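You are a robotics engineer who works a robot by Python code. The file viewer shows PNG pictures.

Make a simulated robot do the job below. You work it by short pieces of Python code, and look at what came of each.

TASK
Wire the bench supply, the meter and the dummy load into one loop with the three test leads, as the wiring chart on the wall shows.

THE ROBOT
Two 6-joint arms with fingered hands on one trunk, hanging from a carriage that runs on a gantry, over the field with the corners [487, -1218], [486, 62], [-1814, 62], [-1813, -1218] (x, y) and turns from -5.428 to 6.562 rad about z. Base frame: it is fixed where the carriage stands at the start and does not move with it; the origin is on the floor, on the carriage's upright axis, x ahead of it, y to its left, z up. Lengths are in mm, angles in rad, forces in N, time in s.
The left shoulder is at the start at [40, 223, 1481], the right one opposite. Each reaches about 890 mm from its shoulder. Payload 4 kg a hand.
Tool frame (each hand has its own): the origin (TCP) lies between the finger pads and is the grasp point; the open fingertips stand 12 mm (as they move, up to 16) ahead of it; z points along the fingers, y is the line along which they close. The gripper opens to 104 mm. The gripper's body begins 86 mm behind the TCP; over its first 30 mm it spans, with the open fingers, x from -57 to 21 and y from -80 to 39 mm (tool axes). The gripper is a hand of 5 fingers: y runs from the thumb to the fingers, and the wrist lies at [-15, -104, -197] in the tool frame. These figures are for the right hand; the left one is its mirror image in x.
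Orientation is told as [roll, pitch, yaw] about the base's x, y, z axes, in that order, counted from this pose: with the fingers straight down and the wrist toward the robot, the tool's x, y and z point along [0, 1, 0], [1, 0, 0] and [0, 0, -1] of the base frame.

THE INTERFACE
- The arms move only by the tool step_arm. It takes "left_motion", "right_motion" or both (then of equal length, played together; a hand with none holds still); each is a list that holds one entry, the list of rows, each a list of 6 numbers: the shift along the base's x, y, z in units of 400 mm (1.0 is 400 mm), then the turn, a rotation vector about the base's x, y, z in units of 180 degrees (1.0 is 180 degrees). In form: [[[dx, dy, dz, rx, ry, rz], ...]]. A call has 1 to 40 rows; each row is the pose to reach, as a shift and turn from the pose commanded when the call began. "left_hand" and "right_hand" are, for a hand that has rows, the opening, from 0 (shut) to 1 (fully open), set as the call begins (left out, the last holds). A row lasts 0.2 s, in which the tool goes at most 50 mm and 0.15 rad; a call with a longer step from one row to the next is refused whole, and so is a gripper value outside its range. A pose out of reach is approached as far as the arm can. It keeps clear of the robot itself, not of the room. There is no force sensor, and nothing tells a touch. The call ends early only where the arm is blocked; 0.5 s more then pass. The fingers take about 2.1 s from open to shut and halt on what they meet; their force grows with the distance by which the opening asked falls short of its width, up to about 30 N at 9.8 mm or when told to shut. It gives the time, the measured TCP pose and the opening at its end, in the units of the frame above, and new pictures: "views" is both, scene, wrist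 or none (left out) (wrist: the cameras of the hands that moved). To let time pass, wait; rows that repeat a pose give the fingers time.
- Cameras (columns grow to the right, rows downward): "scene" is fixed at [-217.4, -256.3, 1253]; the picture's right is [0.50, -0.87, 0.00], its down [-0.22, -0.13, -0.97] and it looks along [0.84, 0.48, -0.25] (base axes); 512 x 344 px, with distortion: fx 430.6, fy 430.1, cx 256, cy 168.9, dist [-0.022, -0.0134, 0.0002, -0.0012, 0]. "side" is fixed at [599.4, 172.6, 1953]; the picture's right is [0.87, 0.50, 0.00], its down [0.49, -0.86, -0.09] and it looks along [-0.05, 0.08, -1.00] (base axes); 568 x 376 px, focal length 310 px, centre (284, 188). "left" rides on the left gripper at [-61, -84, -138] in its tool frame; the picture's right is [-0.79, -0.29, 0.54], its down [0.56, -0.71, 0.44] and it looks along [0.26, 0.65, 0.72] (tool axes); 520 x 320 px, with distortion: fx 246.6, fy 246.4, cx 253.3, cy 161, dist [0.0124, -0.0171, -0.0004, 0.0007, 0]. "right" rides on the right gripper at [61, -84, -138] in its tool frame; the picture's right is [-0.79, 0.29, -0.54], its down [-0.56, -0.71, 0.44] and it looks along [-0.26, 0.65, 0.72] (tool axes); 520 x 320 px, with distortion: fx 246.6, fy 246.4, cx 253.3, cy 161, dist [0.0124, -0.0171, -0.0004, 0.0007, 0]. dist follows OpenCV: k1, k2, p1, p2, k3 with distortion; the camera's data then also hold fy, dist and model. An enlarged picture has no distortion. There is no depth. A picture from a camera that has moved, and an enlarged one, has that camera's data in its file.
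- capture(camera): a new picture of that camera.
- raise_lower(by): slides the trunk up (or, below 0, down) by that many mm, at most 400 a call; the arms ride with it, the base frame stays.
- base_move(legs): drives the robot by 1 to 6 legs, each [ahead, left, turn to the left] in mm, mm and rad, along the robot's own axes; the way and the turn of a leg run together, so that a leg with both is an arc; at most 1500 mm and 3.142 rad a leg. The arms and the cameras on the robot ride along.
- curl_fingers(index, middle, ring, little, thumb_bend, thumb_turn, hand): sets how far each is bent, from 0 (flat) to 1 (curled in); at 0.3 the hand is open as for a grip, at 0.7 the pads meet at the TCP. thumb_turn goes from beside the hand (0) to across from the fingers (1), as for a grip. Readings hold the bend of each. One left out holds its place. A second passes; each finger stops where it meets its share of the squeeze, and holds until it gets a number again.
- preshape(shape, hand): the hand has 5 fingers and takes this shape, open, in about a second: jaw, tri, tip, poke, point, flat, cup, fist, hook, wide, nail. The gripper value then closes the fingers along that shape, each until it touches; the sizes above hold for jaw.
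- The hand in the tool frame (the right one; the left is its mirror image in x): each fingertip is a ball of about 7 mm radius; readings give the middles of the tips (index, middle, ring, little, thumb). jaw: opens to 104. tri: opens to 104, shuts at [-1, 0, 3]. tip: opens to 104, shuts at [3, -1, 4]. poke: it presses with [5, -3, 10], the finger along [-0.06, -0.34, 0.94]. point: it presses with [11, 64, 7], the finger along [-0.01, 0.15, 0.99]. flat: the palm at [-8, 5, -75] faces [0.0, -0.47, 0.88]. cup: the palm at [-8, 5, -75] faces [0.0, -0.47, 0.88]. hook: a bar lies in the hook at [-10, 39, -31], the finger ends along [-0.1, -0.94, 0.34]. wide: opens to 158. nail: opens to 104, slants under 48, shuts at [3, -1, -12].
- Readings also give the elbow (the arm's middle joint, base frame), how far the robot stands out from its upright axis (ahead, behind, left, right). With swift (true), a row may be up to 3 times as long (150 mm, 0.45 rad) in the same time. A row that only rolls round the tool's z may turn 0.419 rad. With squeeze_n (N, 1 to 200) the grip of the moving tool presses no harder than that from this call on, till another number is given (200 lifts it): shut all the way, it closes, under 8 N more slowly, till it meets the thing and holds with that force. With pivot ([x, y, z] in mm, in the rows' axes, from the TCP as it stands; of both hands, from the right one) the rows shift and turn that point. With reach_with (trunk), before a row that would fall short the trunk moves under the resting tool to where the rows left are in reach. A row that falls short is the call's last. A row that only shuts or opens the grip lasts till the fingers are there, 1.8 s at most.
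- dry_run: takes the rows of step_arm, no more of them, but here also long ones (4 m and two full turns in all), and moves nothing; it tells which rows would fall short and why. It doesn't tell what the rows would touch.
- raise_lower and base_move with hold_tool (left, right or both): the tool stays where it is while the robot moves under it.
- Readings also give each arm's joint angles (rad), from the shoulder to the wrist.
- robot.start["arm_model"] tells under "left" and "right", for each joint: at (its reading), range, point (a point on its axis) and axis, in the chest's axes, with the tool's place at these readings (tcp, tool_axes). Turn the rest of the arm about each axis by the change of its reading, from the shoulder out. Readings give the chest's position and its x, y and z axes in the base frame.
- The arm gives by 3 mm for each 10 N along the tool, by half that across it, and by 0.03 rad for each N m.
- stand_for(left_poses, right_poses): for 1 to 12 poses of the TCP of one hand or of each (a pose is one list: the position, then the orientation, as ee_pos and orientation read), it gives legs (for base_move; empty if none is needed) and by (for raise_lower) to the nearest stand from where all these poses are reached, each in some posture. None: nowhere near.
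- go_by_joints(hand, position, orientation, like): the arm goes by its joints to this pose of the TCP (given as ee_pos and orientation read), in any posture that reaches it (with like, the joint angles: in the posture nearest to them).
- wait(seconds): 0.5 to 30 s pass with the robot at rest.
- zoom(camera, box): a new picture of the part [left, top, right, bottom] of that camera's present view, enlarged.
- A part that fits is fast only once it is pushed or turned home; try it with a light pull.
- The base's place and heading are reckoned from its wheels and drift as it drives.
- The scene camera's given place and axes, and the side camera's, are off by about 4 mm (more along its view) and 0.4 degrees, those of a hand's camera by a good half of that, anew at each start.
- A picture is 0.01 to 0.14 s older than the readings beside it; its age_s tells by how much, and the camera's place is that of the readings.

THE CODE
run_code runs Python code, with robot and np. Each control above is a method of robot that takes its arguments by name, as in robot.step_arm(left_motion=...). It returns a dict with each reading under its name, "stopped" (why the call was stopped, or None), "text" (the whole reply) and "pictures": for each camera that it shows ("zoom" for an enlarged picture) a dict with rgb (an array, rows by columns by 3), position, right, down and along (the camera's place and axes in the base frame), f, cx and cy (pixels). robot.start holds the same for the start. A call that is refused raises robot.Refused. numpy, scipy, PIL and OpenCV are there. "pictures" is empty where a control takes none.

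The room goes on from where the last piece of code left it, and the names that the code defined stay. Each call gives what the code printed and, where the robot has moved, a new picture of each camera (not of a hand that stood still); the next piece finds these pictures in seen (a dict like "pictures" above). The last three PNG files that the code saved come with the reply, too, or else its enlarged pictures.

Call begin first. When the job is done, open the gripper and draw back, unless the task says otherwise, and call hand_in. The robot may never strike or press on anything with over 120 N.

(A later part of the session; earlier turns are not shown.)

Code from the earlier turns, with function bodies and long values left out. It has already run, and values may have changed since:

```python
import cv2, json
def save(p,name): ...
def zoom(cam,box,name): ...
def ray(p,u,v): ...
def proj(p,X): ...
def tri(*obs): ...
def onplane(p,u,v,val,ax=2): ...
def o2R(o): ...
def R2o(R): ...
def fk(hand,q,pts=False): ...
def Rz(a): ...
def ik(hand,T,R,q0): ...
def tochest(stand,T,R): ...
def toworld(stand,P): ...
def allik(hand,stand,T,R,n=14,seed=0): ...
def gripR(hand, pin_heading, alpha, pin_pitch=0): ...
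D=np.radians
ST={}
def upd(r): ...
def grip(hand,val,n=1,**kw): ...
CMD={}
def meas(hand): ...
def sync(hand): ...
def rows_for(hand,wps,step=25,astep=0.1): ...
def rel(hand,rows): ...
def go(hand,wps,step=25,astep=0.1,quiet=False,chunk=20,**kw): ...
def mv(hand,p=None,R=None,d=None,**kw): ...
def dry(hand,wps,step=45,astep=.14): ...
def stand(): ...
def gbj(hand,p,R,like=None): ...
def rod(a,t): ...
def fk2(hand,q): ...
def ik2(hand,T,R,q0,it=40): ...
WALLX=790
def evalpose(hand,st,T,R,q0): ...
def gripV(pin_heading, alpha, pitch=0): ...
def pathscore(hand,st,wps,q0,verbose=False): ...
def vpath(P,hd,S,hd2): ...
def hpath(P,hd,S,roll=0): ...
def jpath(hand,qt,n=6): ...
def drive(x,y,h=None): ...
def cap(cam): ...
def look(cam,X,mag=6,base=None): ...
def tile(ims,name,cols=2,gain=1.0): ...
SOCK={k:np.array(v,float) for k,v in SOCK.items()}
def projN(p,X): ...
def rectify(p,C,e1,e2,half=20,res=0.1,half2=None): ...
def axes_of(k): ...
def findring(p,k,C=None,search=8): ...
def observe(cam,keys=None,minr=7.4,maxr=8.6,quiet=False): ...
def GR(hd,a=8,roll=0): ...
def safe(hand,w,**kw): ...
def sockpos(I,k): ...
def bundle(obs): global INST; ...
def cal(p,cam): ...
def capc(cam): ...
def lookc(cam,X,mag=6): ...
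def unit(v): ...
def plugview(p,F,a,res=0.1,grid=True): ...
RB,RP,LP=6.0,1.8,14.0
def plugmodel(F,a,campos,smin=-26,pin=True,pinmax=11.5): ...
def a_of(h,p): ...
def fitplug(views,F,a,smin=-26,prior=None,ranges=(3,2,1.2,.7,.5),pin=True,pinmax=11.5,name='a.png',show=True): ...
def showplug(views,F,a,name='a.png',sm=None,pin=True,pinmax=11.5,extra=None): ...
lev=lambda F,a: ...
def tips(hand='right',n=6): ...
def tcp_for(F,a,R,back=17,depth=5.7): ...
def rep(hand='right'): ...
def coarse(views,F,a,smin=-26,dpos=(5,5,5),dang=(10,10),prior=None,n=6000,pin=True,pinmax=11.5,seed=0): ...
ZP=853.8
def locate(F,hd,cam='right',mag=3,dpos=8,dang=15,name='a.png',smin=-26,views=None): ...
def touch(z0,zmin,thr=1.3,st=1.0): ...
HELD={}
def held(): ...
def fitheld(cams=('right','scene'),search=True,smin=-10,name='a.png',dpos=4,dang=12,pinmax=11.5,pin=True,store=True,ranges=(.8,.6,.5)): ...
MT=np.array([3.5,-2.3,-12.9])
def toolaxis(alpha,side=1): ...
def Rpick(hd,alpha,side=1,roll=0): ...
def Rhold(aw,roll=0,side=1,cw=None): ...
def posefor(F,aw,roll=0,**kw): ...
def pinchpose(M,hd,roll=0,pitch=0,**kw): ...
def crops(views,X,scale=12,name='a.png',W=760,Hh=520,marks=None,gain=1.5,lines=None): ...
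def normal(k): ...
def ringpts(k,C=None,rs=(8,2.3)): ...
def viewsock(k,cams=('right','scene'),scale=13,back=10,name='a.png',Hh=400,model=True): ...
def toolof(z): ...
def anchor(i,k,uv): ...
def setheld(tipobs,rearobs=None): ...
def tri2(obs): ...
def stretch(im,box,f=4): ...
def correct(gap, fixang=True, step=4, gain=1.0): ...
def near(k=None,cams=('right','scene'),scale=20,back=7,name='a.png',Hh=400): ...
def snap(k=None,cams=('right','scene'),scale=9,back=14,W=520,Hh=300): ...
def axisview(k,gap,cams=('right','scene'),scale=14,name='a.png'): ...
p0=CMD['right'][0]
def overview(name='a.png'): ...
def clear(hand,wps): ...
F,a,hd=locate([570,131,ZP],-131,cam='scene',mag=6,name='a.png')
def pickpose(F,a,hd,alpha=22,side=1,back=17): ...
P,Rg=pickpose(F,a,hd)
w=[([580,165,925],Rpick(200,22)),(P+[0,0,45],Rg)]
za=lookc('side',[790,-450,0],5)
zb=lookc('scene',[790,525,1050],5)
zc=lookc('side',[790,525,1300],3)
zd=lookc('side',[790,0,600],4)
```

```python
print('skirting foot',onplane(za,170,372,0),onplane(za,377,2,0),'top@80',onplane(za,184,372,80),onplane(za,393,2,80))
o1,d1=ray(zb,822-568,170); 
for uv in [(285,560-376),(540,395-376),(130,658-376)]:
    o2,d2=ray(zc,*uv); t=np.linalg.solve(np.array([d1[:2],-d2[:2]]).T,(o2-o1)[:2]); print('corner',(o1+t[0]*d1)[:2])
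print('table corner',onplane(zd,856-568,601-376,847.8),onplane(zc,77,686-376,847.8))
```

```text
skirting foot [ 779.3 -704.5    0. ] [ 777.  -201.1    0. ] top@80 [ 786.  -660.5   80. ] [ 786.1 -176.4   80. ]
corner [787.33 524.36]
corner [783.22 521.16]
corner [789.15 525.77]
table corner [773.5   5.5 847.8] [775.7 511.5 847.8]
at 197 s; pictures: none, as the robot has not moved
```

```python
WALLX=787
P,Rg=pickpose(F,a,hd,back=19)
safe('right',[([570,165,925],Rpick(200,22)),(P+[-25,0,40],Rg)],step=20)
q=np.array(ST['right_joint angles']); W=toworld(stand(),fk2('right',q)[2]); print(W[5])
z=lookc('side',W[5],4)
g=[[x,y,W[5][2]] for x in (700,725,750,787) for y in range(40,200,10)]
im=z['rgb'].copy()
for u in projN(z,np.array(g,float)): cv2.circle(im,(int(u[0]),int(u[1])),1,(0,255,0),-1)
tile([im],'b.png',cols=1,gain=1.3)
F,a,hd=locate(F,hd,name='a.png')
```

```text
right at [558.4 145.1 884.7] err [-0.84 -1.27  0.95] aerr [ 8. -1. -3.] q [-0.115, 0.89, 0.0, 1.166, 1.684, -1.119, -0.96] w 24.5
[ 678.98  118.66 1069.95]
F [571.47 131.33 853.8 ] head -136.9 pitch -0.0 tip [561.24 121.77 853.8 ] inl 0.75
at 200 s; pictures: scene, right, side, b.png, a.png
```

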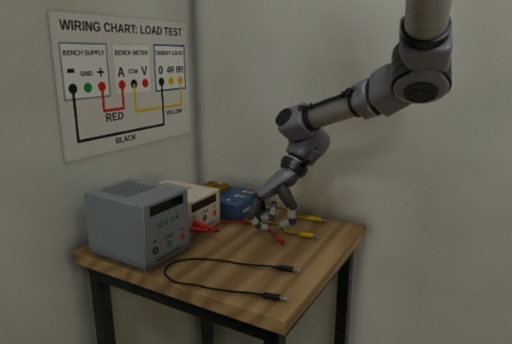

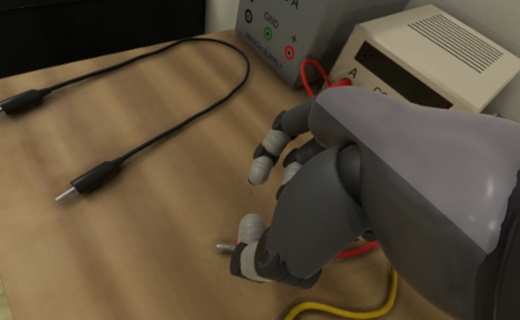

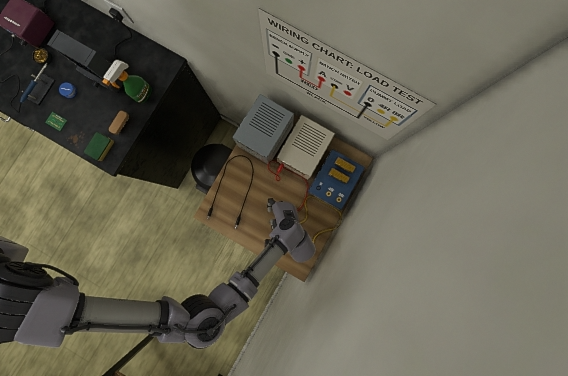

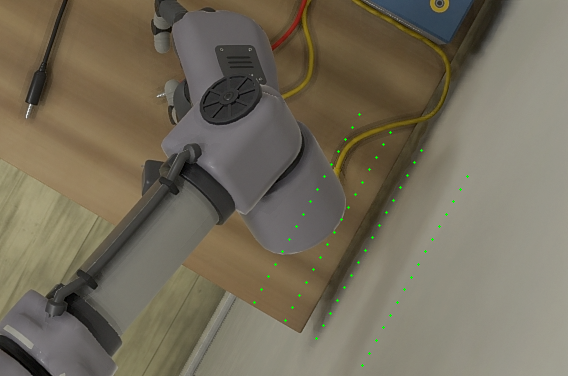

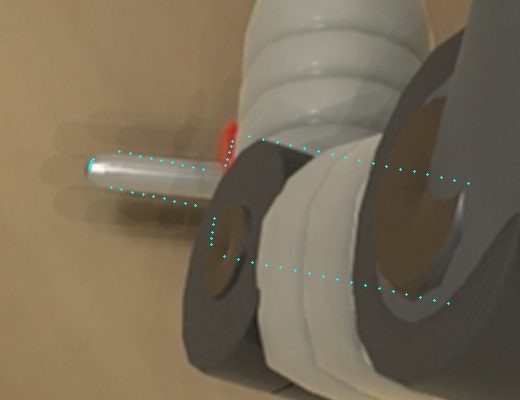

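```python
def grasp(F,a,hd,alpha=22,side=1,back=19,sq=12,lift=25):
    P,Rg=pickpose(F,a,hd,alpha,side,back)
    mv('right',P+[0,0,6],Rg,step=6,quiet=True)
    touch(P[2]+3,P[2]-4,thr=1.4)
    grip('right',0.0,n=1,squeeze_n=5); upd(robot.wait(seconds=1.5)); rep()
    grip('right',0.0,n=1,squeeze_n=sq); upd(robot.wait(seconds=2)); rep()
    mv('right',d=[0,0,lift],step=6,quiet=True); upd(robot.wait(seconds=2)); rep()
    HELD['a']=toolaxis(alpha,side); HELD['F']=MT+back*HELD['a']+Rg.T@np.array([0,0,-3.])
hd=-131; a=a_of(D(hd),0); P,Rg=pickpose(F,a,hd,back=19)
safe('right',[(P+[0,0,35],Rg),(P+[0,0,16],Rg)],step=10)
F,a,hd=locate(F,hd,smin=-14,name='a.png',dpos=4,dang=6)
if abs(hd+131)<4:
    grasp(F,a,hd)
    fitheld(name='b.png',dpos=3,dang=8)
```

```text
right at [581.2 146.5 860. ] err [-0.91  0.59  0.24] aerr [-0.  3.  1.] q [0.049, 0.826, 0.0, 0.892, 1.632, -1.208, -1.124] w 24.5
F [569.37 131.67 853.8 ] head -131.0 pitch 0.0 tip [560.19 121.11 853.8 ] inl 0.96
cmd [580.03 146.24 846.76] err [-0.53  0.26  0.04] a [ 2.  4. -1.] w 24.5 I [  7.6  18.  -12.4] M [-10.5  -4.3 -47.6] T [  0.7 -19.6 -14. ]
cmd [580.03 146.24 845.76] err [-0.83 -0.84 -1.26] a [-1.  1. -1.] w 24.6 I [  7.6  18.  -12.4] M [-10.5  -4.3 -47.6] T [  0.7 -19.6 -14. ]
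cmd [580.03 146.24 844.76] err [-0.83 -0.54 -0.66] a [ 1.  2. -1.] w 24.6 I [  7.6  18.  -12.4] M [-10.5  -4.3 -47.6] T [  0.7 -19.6 -14. ]
cmd [580.03 146.24 843.76] err [-0.63  0.76 -0.26] a [3. 3. 3.] w 24.0 I [  7.9  17.3 -13.1] M [-10.5  -4.3 -47.6] T [  0.7 -19.6 -14. ]
cmd [580.03 146.24 842.76] err [-0.63  0.76  0.94] a [5. 3. 3.] w 23.6 I [  8.1  16.6 -11.9] M [-10.5  -4.3 -47.6] T [  0.7 -19.6 -14. ]
cmd [580.03 146.24 841.76] err [-0.63  0.86  1.74] a [4. 4. 3.] w 23.8 I [  8.1  16.6 -11.9] M [-10.5  -4.3 -47.6] T [  0.8 -20.2 -13. ]
cmd [580.03 146.24 841.76] err [0.27 2.46 2.64] a [ 1.  2. -1.] w 8.9 I [  6.4   7.5 -13.2] M [-10.3  -4.1 -56.1] T [  0.6 -14.3 -13.9]
cmd [580.03 146.24 841.76] err [0.37 1.96 2.44] a [ 1.  2. -1.] w 7.8 I [  6.8   6.8 -13.1] M [ -9.7  -2.4 -57.5] T [  2.2 -13.3 -13.7]
cmd [580.03 146.24 866.76] err [-1.33 -0.14 -1.26] a [-1. -1. -1.] w 7.4 I [  7.5   7.6 -11.7] M [ -9.7  -2.4 -57.5] T [  0.8 -14.6 -13.6]
F [565.41 129.87 876.77] head -130.4 pitch 1.4 tip [556.34 119.21 877.11] inl 0.73
in tool F [22.53 -7.21 -2.77] a [ 0.9  -0.28  0.34] pinch [  4.15  -3.5  -12.65] behind F 20.9 off axis [ 0.34 -2.19 -2.66]
at 213 s; pictures: scene, right, side, a.png, b.png
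```

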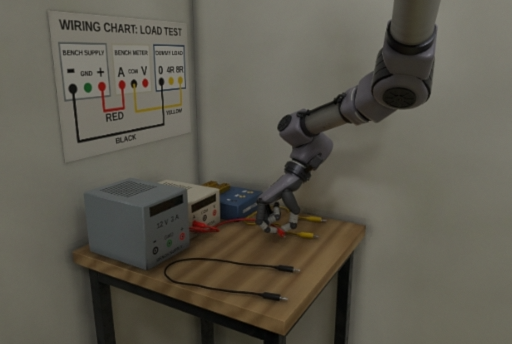

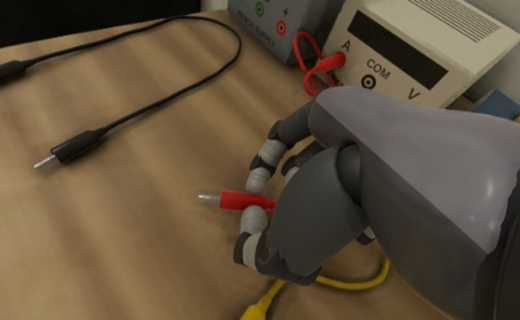

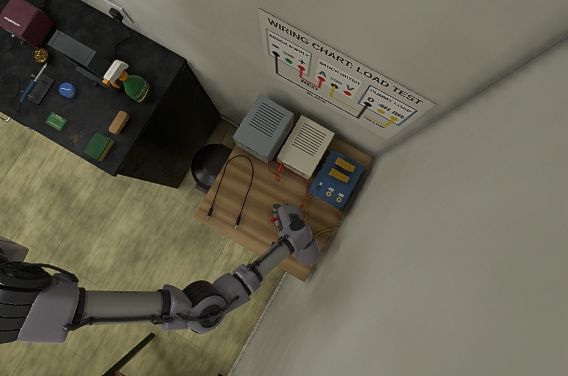

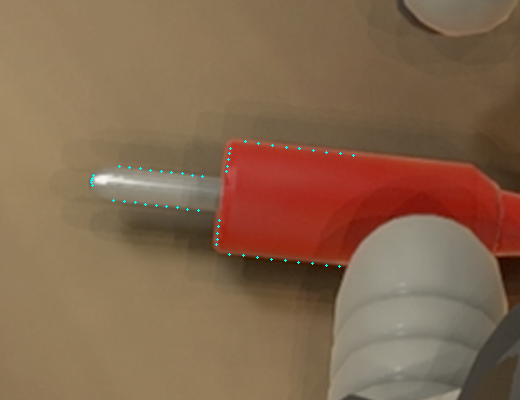

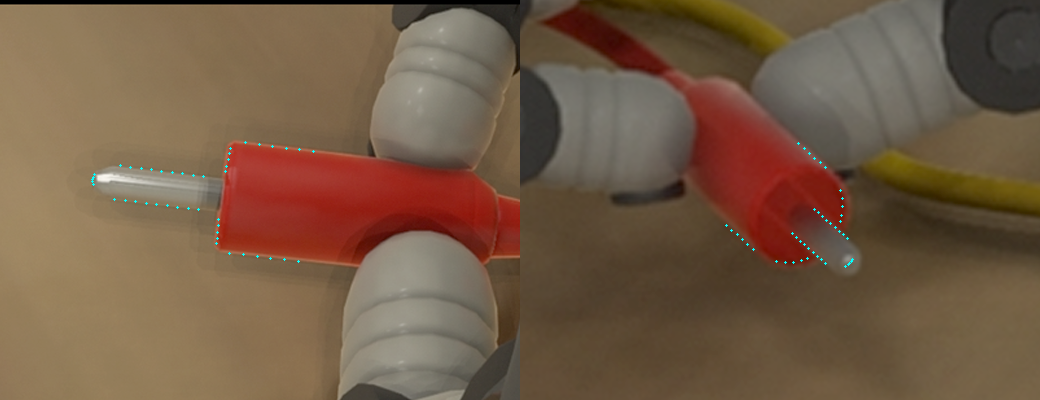

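```python
w=[pinchpose([570,146,905],-135),pinchpose([520,150,912],-170),pinchpose([470,165,912],-205,10)]
safe('right',w,step=15,astep=.08,quiet=True); rep()
i1=[lookc('scene',[500,230,880],2.5),lookc('side',[520,230,880],3)]
w=[pinchpose([440,195,905],-240,20),pinchpose([434,225,890],-271.2,28)]
safe('right',w,step=15,astep=.08); upd(robot.wait(seconds=1)); rep()
tile(i1+[lookc('scene',[500,230,880],2.5),lookc('side',[520,230,880],3)],'b.png',gain=1.3)
def heldview(cams=('right','scene'),name='a.png'):
    F,a=held(); v=[lookc(c,F-10*a,4 if c=='right' else 6) for c in cams]
    crops(v,F-10*a,scale=11,Hh=400,name=name)
K='+'; heldview()
```

```text
cmd [473.23 161.89 901.33] err [-0.63 -0.09  0.37] a [ 2.  0. -6.] w 7.1 I [  7.5   7.6 -11.7] M [ -9.7  -2.4 -57.5] T [  2.3 -14.  -12.7]
right at [428.6 220.9 879.1] err [-0.63  0.04 -1.2 ] aerr [-3.  2. -2.] q [-0.068, 0.311, 0.0, 1.62, 0.143, -1.471, 2.175] w 7.1
cmd [429.23 220.86 880.3 ] err [-0.23  0.14 -1.3 ] a [-4.  3.  2.] w 7.1 I [  7.5   7.6 -11.7] M [ -9.7  -2.4 -57.5] T [  2.3 -14.  -12.7]
at 222 s; pictures: scene, right, side, b.png, a.png
```

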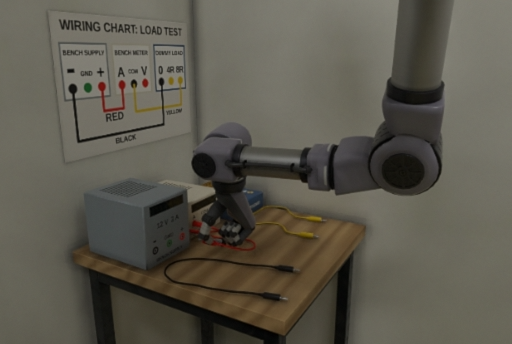

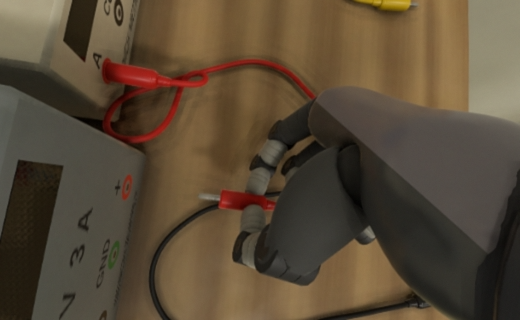

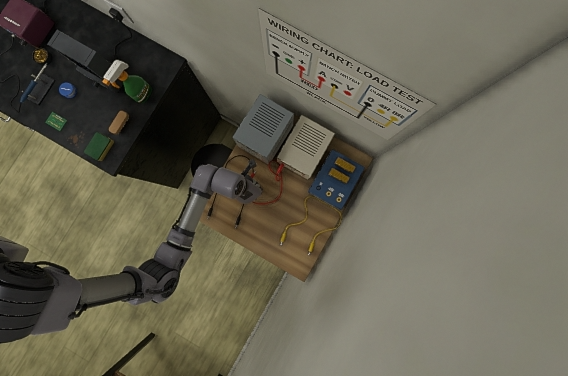

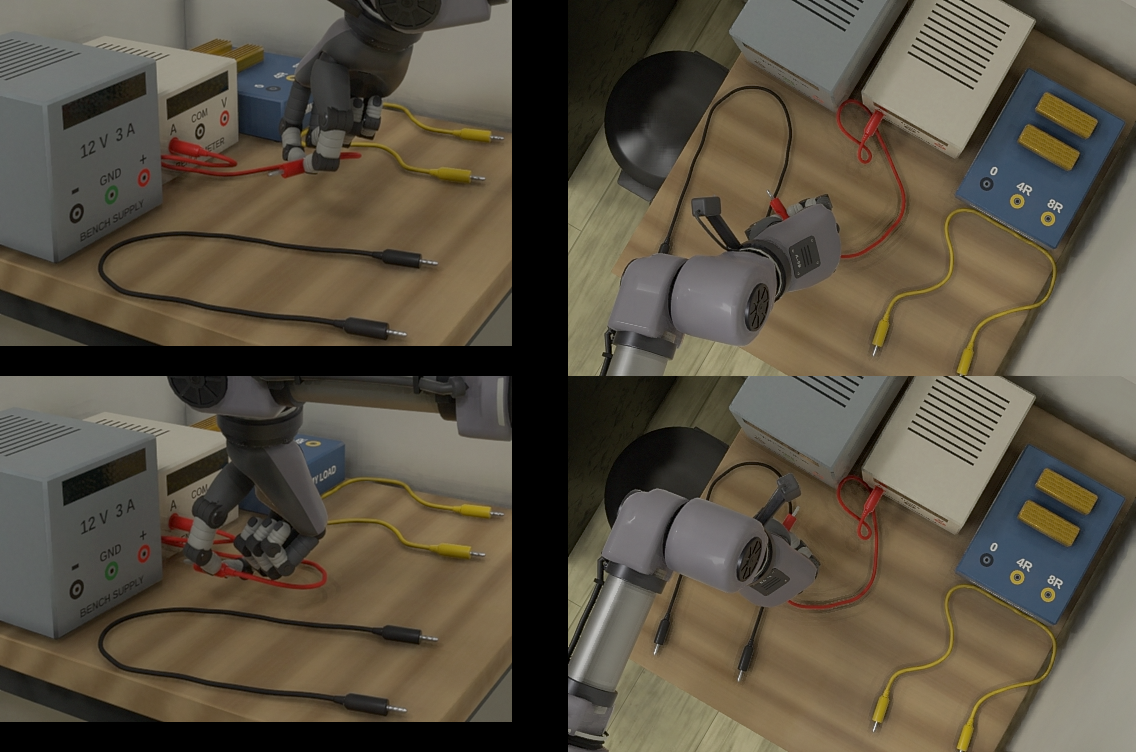

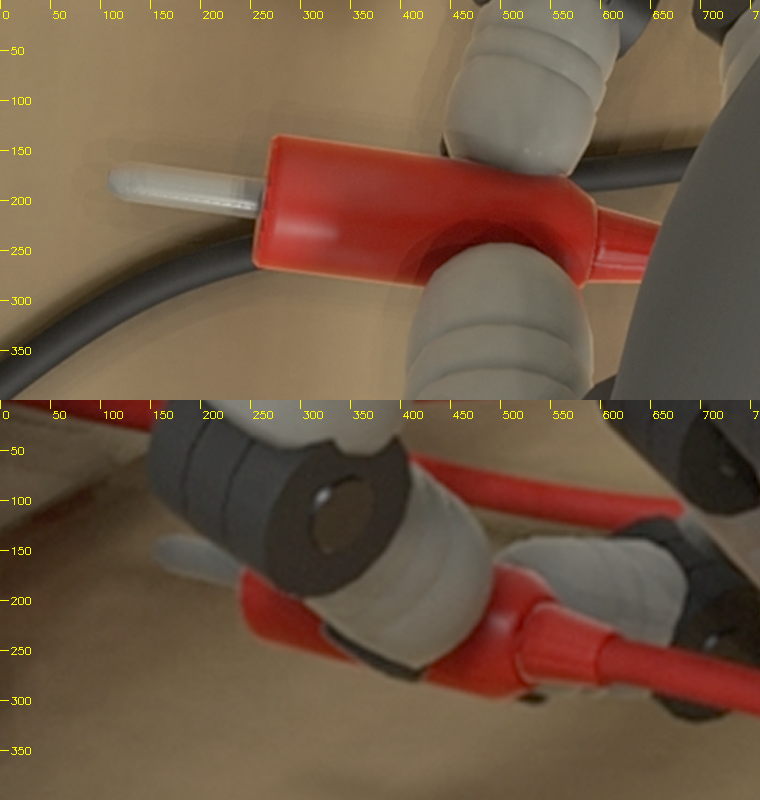

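```python
F,a=setheld([(107,180),(154,148)],[(591,247),(541,243)])
n=normal(K); ROLL=35
pp,RR=posefor(SOCK[K]-(LP+8)*n,n,ROLL)
safe('right',[(pp+[0,-15,2],RR),(pp,RR)],step=8); upd(robot.wait(seconds=1)); rep()
near(scale=12,back=20)
```

```text
rear [431.75 212.46 889.78] [0.07, 0.27] len 44.2
tip [433.05 256.61 888.65] [0.1, 0.41] head 88.3 pitch -1.5 [22.72 -8.18 -2.64] [ 0.9  -0.26  0.36]
gap 43.01 lateral [ 0.09 -0.    3.29]
right at [427.2 256.5 874.8] err [-0.8   0.32 -0.51] aerr [-2.  3.  1.] q [0.023, 0.356, 0.0, 1.499, 0.312, -1.403, 2.128] w 7.1
cmd [428.   256.18 875.31] err [-0.9   0.62 -0.41] a [-2.  3.  0.] w 7.1 I [  7.5   7.6 -11.7] M [ -9.7  -2.4 -57.5] T [  1.9 -12.8 -12.8]
model centre [136.17 165.98]
model centre [195.05 149.95]
at 224 s; pictures: scene, right, side, a.png
```

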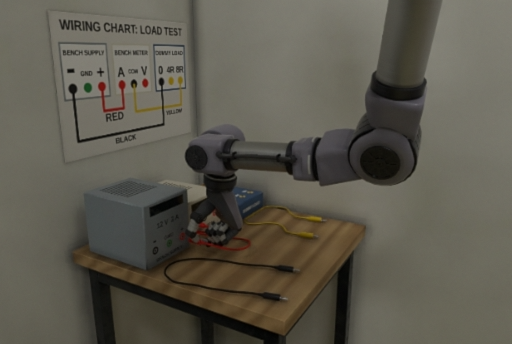

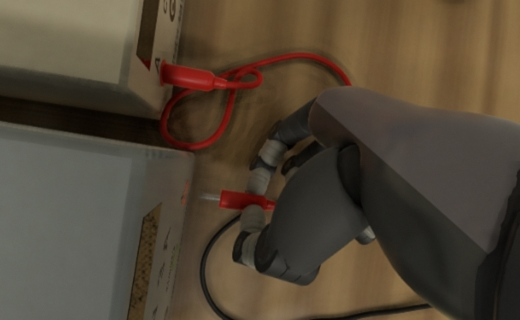

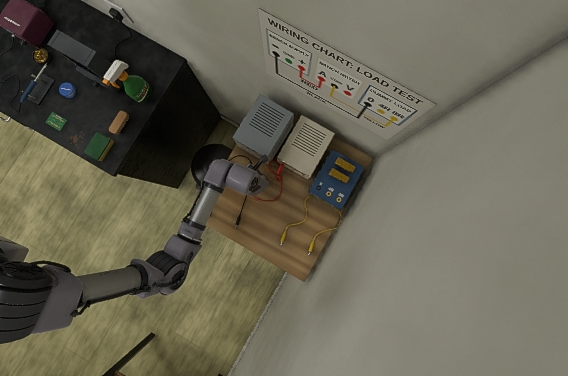

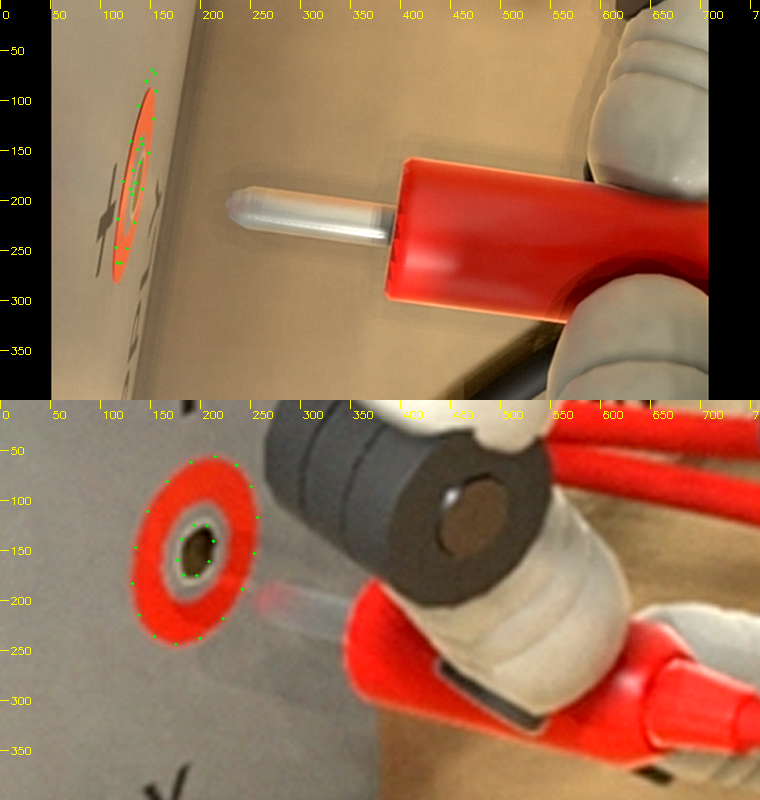

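```python
anchor(0,K,(133,185.5)); anchor(1,K,(195,150.5))
F,a=setheld([(226,204),(254,198)],[(757,279),(668,303)])
correct(2.5)
near()
```

```text
anchor 0 [-3.17 19.52]
anchor 1 [-0.05  0.55]
rear [431.83 246.88 884.32] [0.35, 1.4] len 45.4
tip [432.82 292.21 883.01] [0.07, 0.28] head 88.8 pitch -1.7 [23.32 -6.13 -2.02] [ 0.89 -0.24  0.38]
gap 7.43 lateral [-0.88  0.02 -2.35]
shift [0.98 4.91 2.35] turn [ 1.65 -0.03  0.08]
cmd [429.03 261.32 876.63] err [-1.23  0.18 -0.83] a [-0.  2. -0.] w 7.1 I [  7.5   7.6 -11.7] M [ -9.7  -2.4 -57.5] T [  1.9 -12.8 -12.8]
model centre [238.87 179.85]
model centre [272.11 170.8 ]
at 226 s; pictures: scene, right, side, a.png
```

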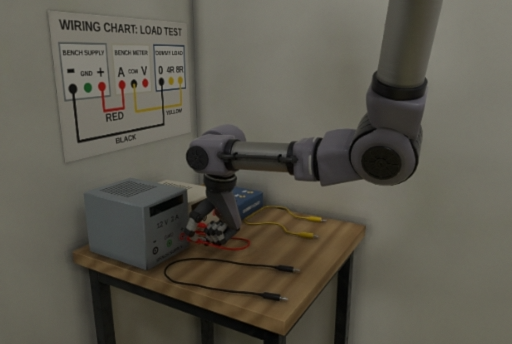

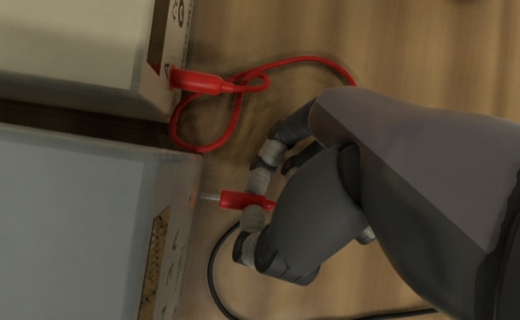

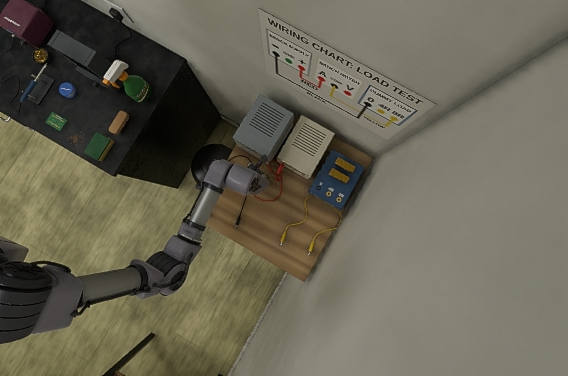

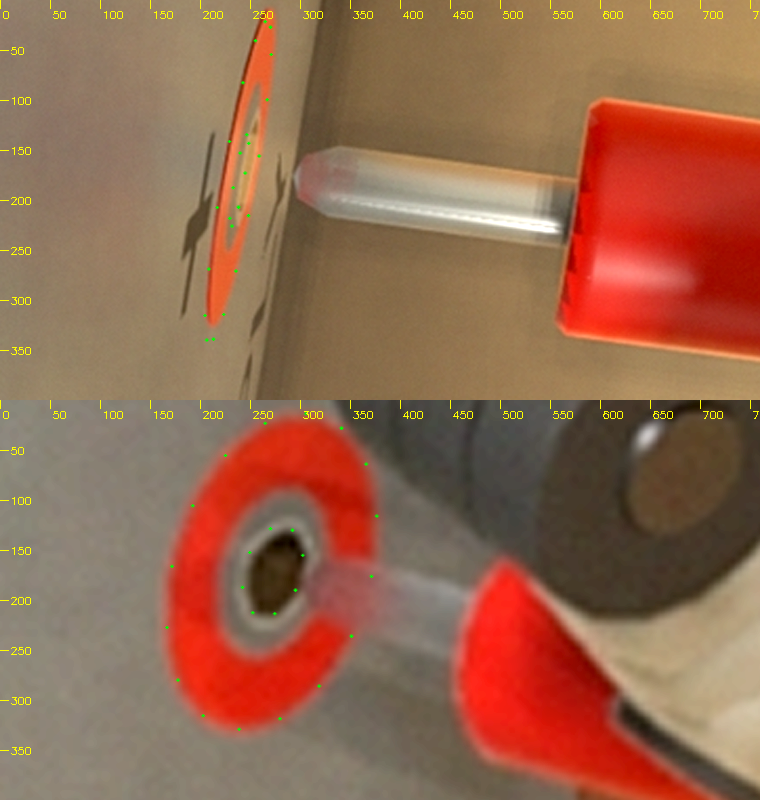

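```python
anchor(0,K,(241,167)); anchor(1,K,(272,171))
setheld([(294,178),(307,186)])
correct(1.0,fixang=False)
mv('right',d=n*4,quiet=True,step=1); upd(robot.wait(seconds=.5)); rep()
near()
```

```text
anchor 0 [  2.13 -12.85]
anchor 1 [-0.11  0.2 ]
tip [433.58 297.   885.18] [0.03, 0.11] head 88.8 pitch 0.1 [22.49 -8.46 -1.99] [ 0.89 -0.24  0.38]
gap 2.62 lateral [-0.21  0.   -0.18]
shift [0.25 1.62 0.18] turn [0. 0. 0.]
cmd [429.27 262.93 876.82] err [-0.37  0.67 -1.02] a [-0.  2. -0.] w 7.1 I [  7.5   7.6 -11.7] M [ -9.7  -2.4 -57.5] T [  1.9 -12.8 -12.8]
cmd [429.36 266.93 876.82] err [ 0.24 -0.43 -0.22] a [-0.  2. -0.] w 7.2 I [  7.5   7.6 -11.7] M [ -9.7  -2.4 -57.5] T [  0.5 -12.4 -13.6]
model centre [239.29 180.11]
model centre [272.11 170.8 ]
at 229 s; pictures: scene, right, side, a.png
```

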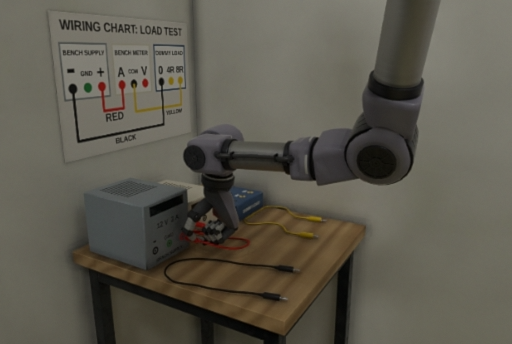

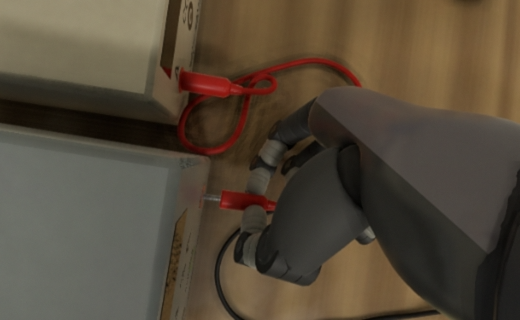

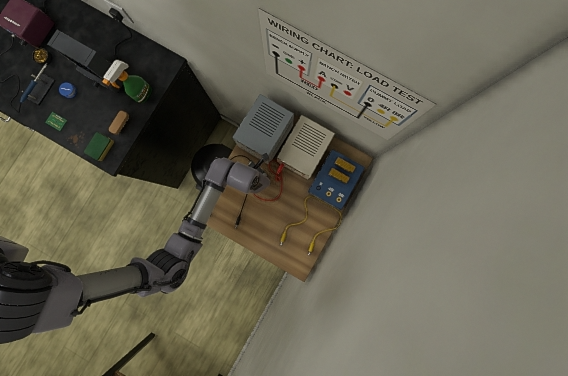

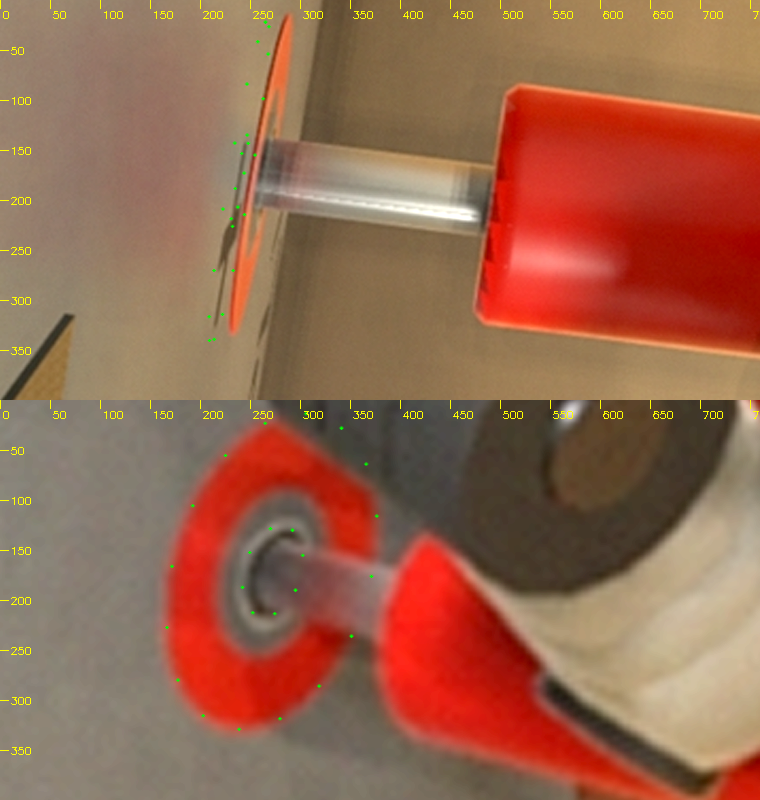

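```python
def push(total,st=2.5,maxlag=7.0,cams=('right','scene')):
    n=normal(K); done=0; S_=[]; p0=meas('right')[0]
    while done<total-1e-6:
        d=min(st,total-done); mv('right',d=n*d,quiet=True,step=1.25); done+=d; upd(robot.wait(seconds=.5))
        p=meas('right')[0]; e=p-CMD['right'][0]; print('pushed',done,'moved',round((p-p0)@n,1),'err',e,'w',ST['right_gripper_width'],'I',ST['right_fingertips'][0],'T',ST['right_fingertips'][4])
        S_.append(snap(cams=cams))
        if -e@n>maxlag: break
    tile(S_[-3:],'a.png',cols=3)
push(15)
```

```text
pushed 2.5 moved 1.8 err [-1.31 -1.13  0.28] w 6.6 I [7.5, 7.6, -11.7] T [0.5, -12.4, -13.6]
pushed 5.0 moved 2.7 err [ 1.14 -2.73 -0.22] w 6.4 I [7.3, 6.6, -11.9] T [0.5, -12.4, -13.6]
pushed 7.5 moved 6.9 err [ 0.39 -1.03 -1.42] w 6.4 I [7.3, 6.6, -11.9] T [0.0, -13.3, -14.2]
pushed 10.0 moved 7.1 err [-0.36 -3.33 -1.42] w 6.4 I [7.3, 6.6, -11.9] T [0.0, -13.8, -13.5]
pushed 12.5 moved 7.7 err [ 0.19 -5.23 -1.32] w 6.5 I [7.0, 7.1, -13.0] T [0.9, -12.8, -13.8]
pushed 15.0 moved 8.6 err [-0.46 -6.83 -2.02] w 6.6 I [7.0, 7.1, -13.0] T [0.9, -12.8, -13.8]
at 235 s; pictures: scene, right, side, t.png, a.png
```

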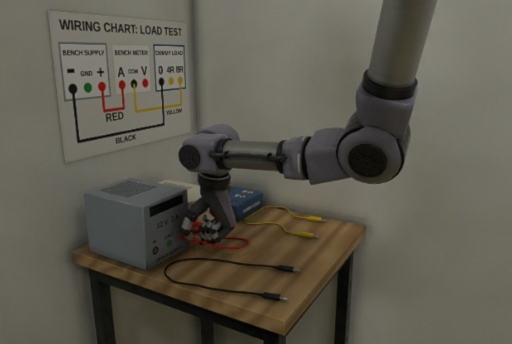

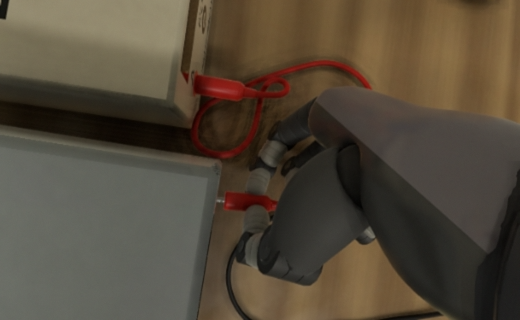

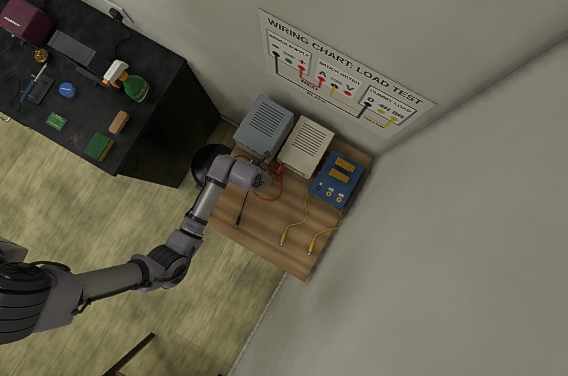

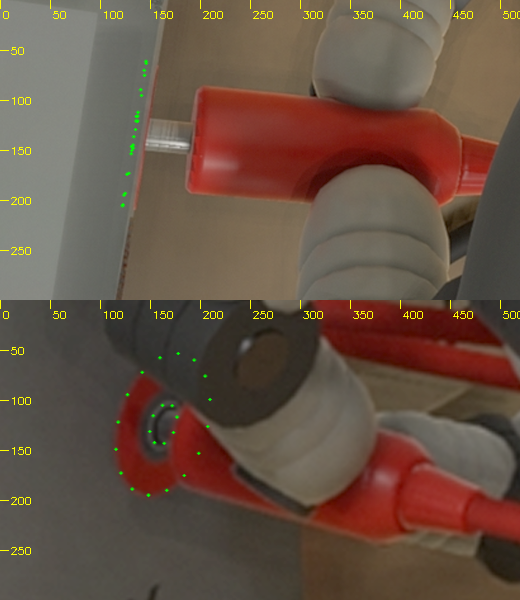

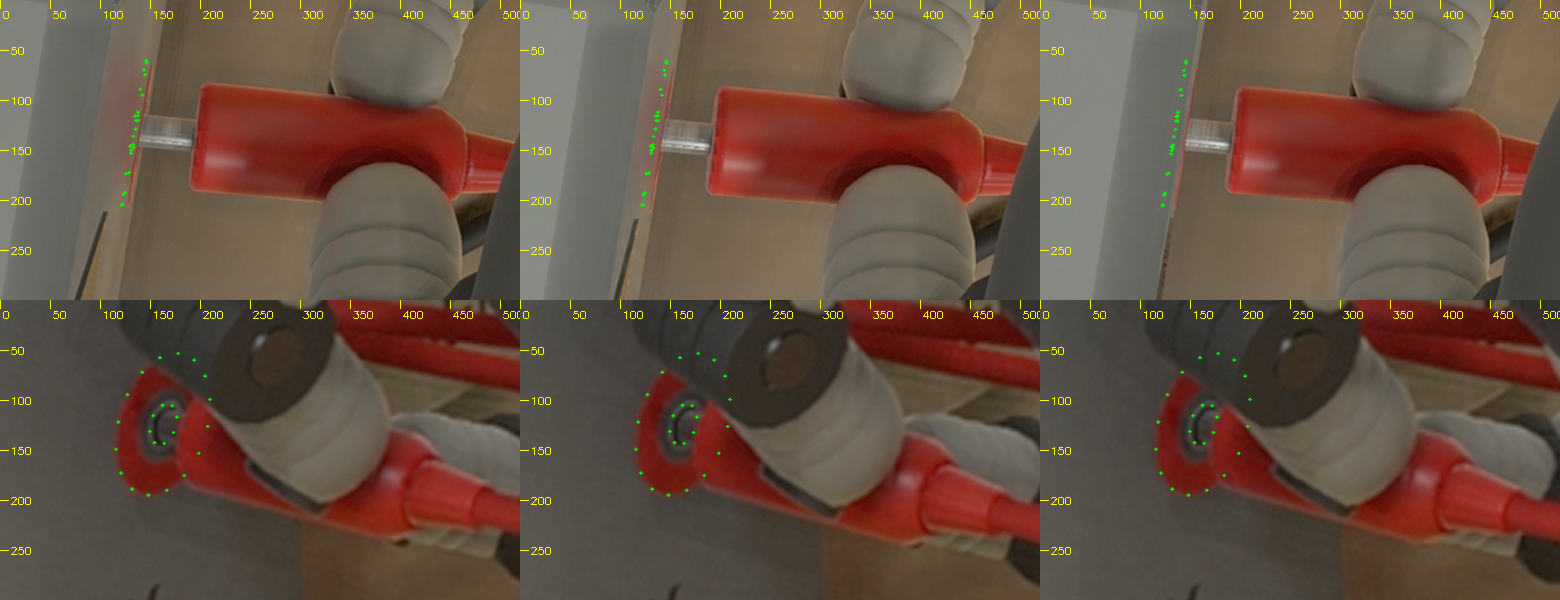

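```python
S_=[]
for dv in [[-1,0,0.6],[-0.8,0,0.6]]:
    mv('right',d=dv,quiet=True); upd(robot.wait(seconds=1)); rep(); S_.append(snap())
tile(S_,'b.png',cols=3)
axisview(K,4)
```

```text
cmd [428.66 281.93 877.42] err [ 0.74 -6.03 -0.92] a [-4.  0. -4.] w 6.6 I [  7.    7.1 -13. ] M [-10.3  -2.7 -58.8] T [  0.2 -12.4 -13.3]
cmd [427.86 281.93 878.02] err [ 1.54 -6.03 -1.52] a [-4.  0. -4.] w 6.6 I [  7.    7.1 -13. ] M [-10.3  -2.7 -58.8] T [  0.2 -12.4 -13.3]
at 238 s; pictures: scene, side, b.png, t.png, a.png
```

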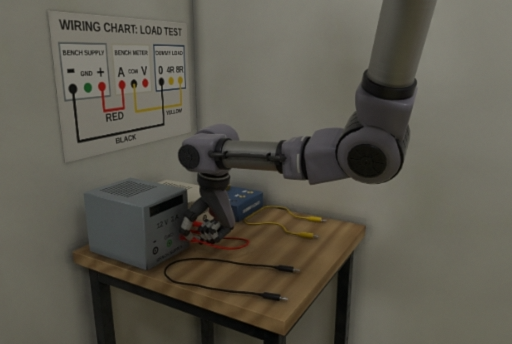

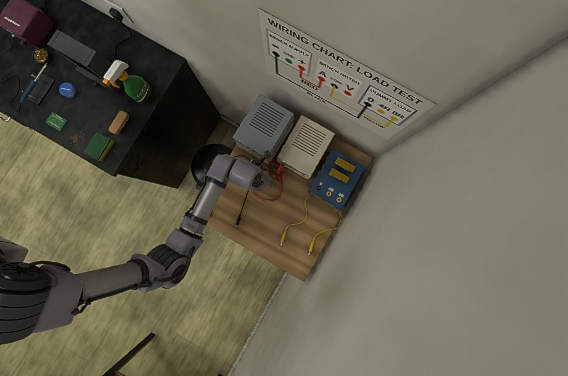

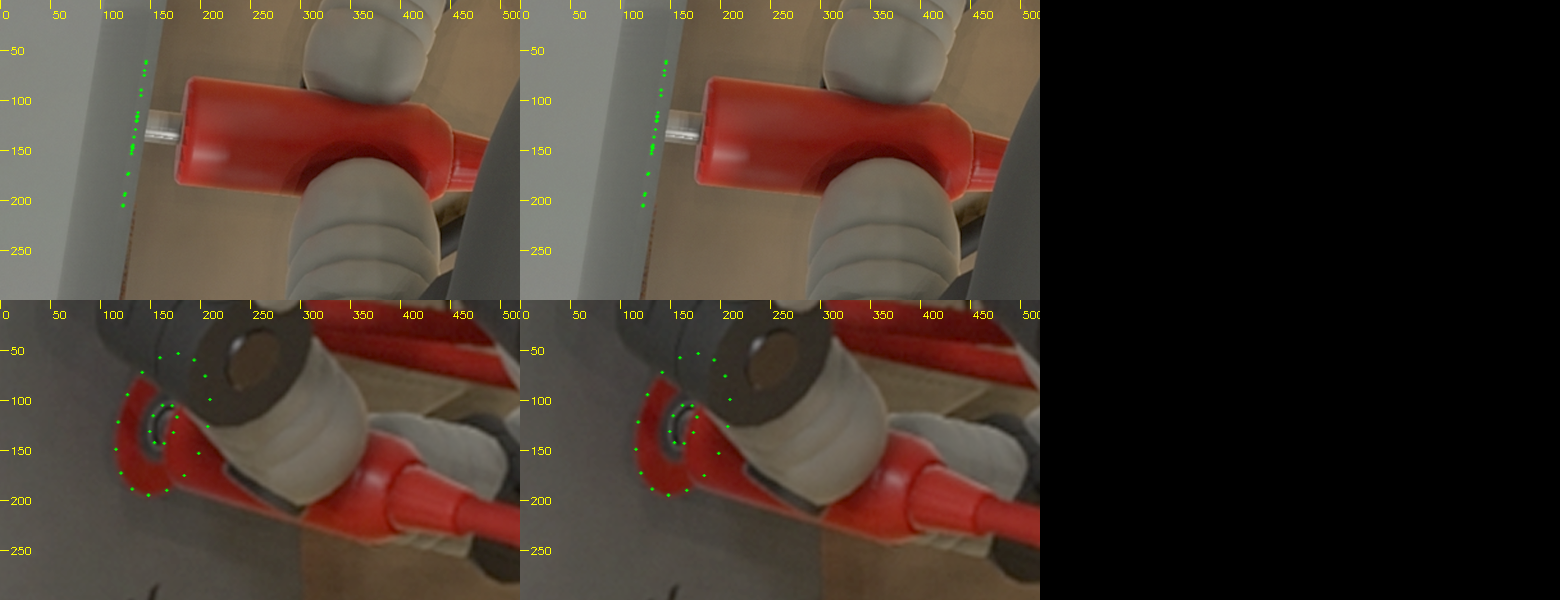

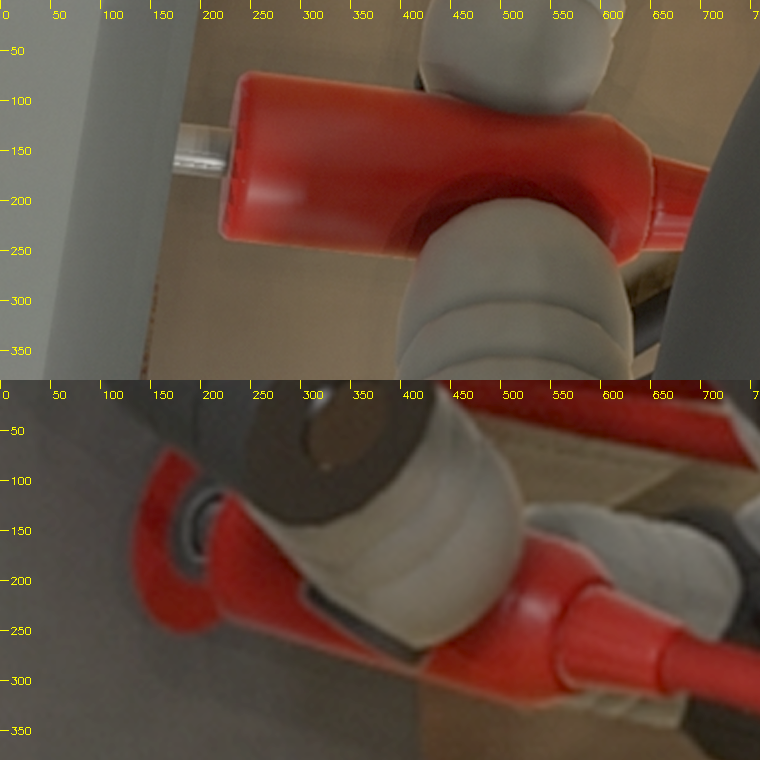

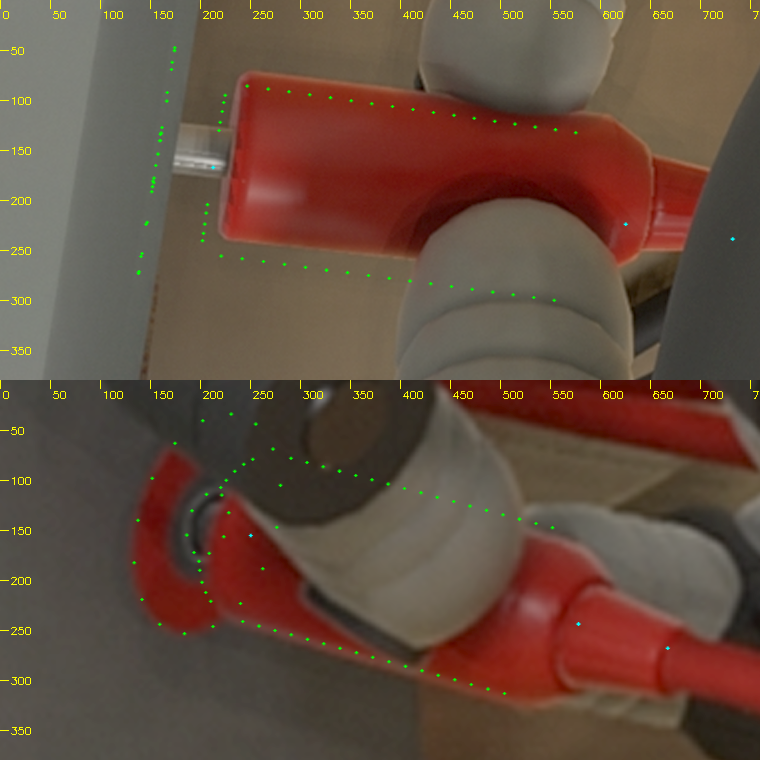

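```python
grip('right',0.0,n=1,squeeze_n=16); upd(robot.wait(seconds=1.5)); rep()
mv('right',d=[-.6,0,.7],quiet=True)
push(4.5,st=1.5,maxlag=8)
```

```text
cmd [427.86 281.93 878.02] err [ 1.24 -6.03 -1.32] a [-5.  2. -2.] w 5.9 I [  7.5   7.1 -11.9] M [-10.3  -2.7 -58.8] T [  0.2 -12.4 -13.3]
pushed 1.5 moved 0.1 err [ 0.41 -6.03 -2.72] w 5.7 I [6.9, 7.7, -11.9] T [1.3, -11.3, -14.0]
pushed 3.0 moved 3.3 err [ 0.88 -4.33 -2.22] w 5.6 I [6.9, 7.7, -11.9] T [1.3, -11.3, -14.0]
pushed 4.5 moved 4.1 err [ 0.55 -5.03 -2.72] w 6.3 I [6.9, 7.7, -11.9] T [1.3, -11.3, -14.0]
at 244 s; pictures: scene, right, side, t.png, a.png
```

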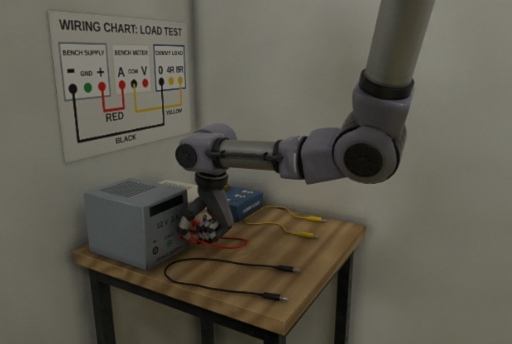

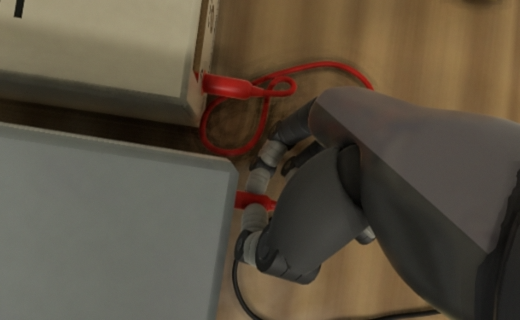

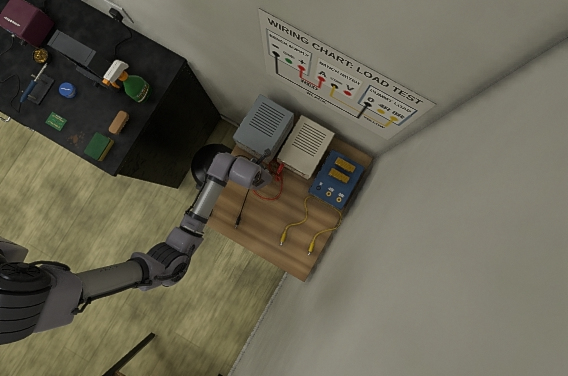

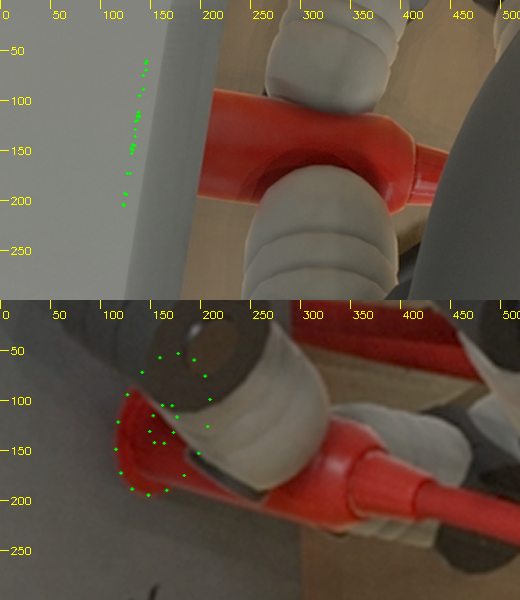

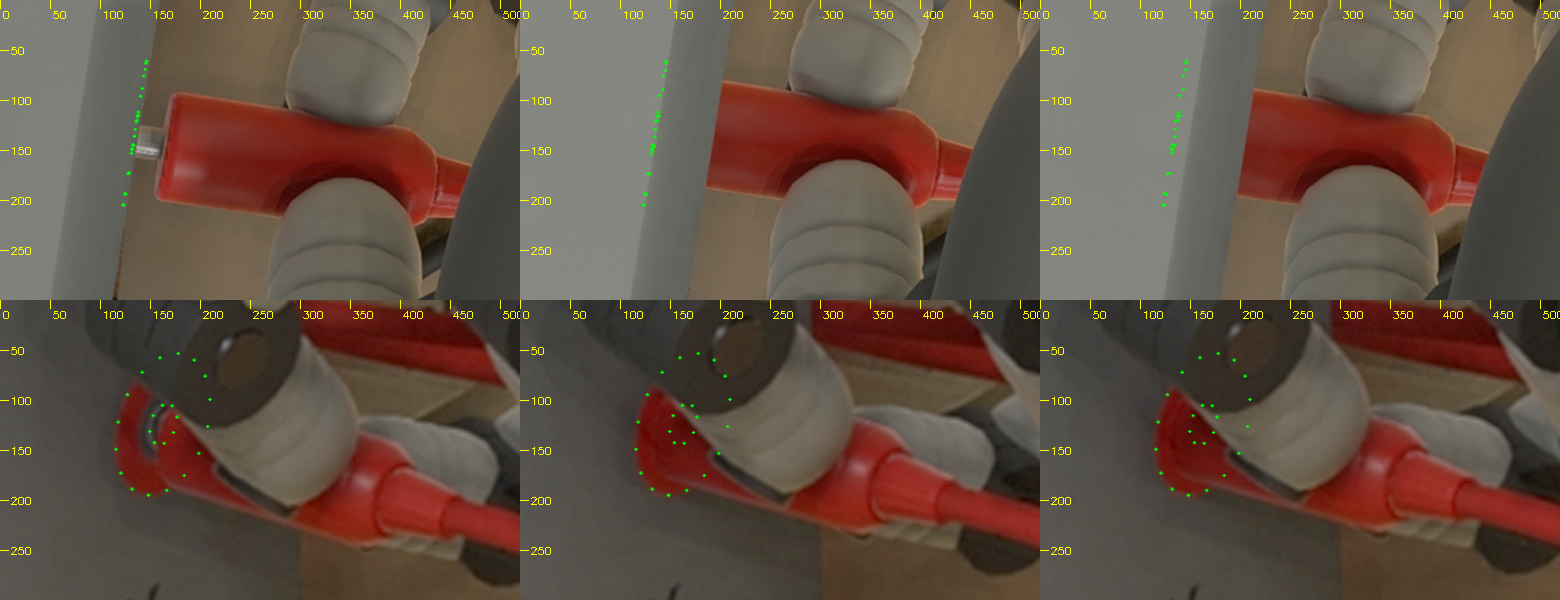

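```python
push(2,st=2,maxlag=8)
axisview(K,0,name='b.png',scale=11)
def pulltest(amount=2.5,cams=('right','scene')):
    n=normal(K); e=meas('right')[0]-CMD['right'][0]; lat=e-(e@n)*n
    mv('right',d=(e@n)*n+.5*lat,quiet=True,step=2); upd(robot.wait(seconds=.5)); rep(); S_=[snap(cams=cams)]
    mv('right',d=-amount*n,quiet=True,step=1); upd(robot.wait(seconds=.7)); rep(); S_.append(snap(cams=cams))
    mv('right',d=(amount+4)*n,quiet=True,step=1.5); upd(robot.wait(seconds=.5)); rep()
    mv('right',d=-3*n,quiet=True,step=1.5); S_.append(snap(cams=cams))
    tile(S_,'a.png',cols=3)
pulltest()
```

```text
pushed 2 moved -0.3 err [ 1.11 -7.33 -4.42] w 6.8 I [7.1, 7.7, -13.3] T [0.9, -13.1, -13.8]
cmd [427.87 281.11 876.51] err [-0.17  0.09 -1.81] a [-0.  1. -2.] w 6.7 I [  7.1   7.7 -13.3] M [-10.3  -2.7 -58.8] T [  1.6 -12.5 -13.9]
cmd [427.82 278.61 876.51] err [-0.52  0.29  0.19] a [-0.  1. -2.] w 7.0 I [  6.9   8.1 -11.6] M [-10.1  -2.1 -59. ] T [  1.9 -12.4 -13.9]
cmd [427.95 285.11 876.51] err [-0.05 -4.01 -1.81] a [-5.  0. -3.] w 7.2 I [  6.7   7.3 -12.1] M [-10.1  -2.1 -59. ] T [  0.5 -12.  -14.1]
at 251 s; pictures: scene, side, b.png, t.png, a.png
```

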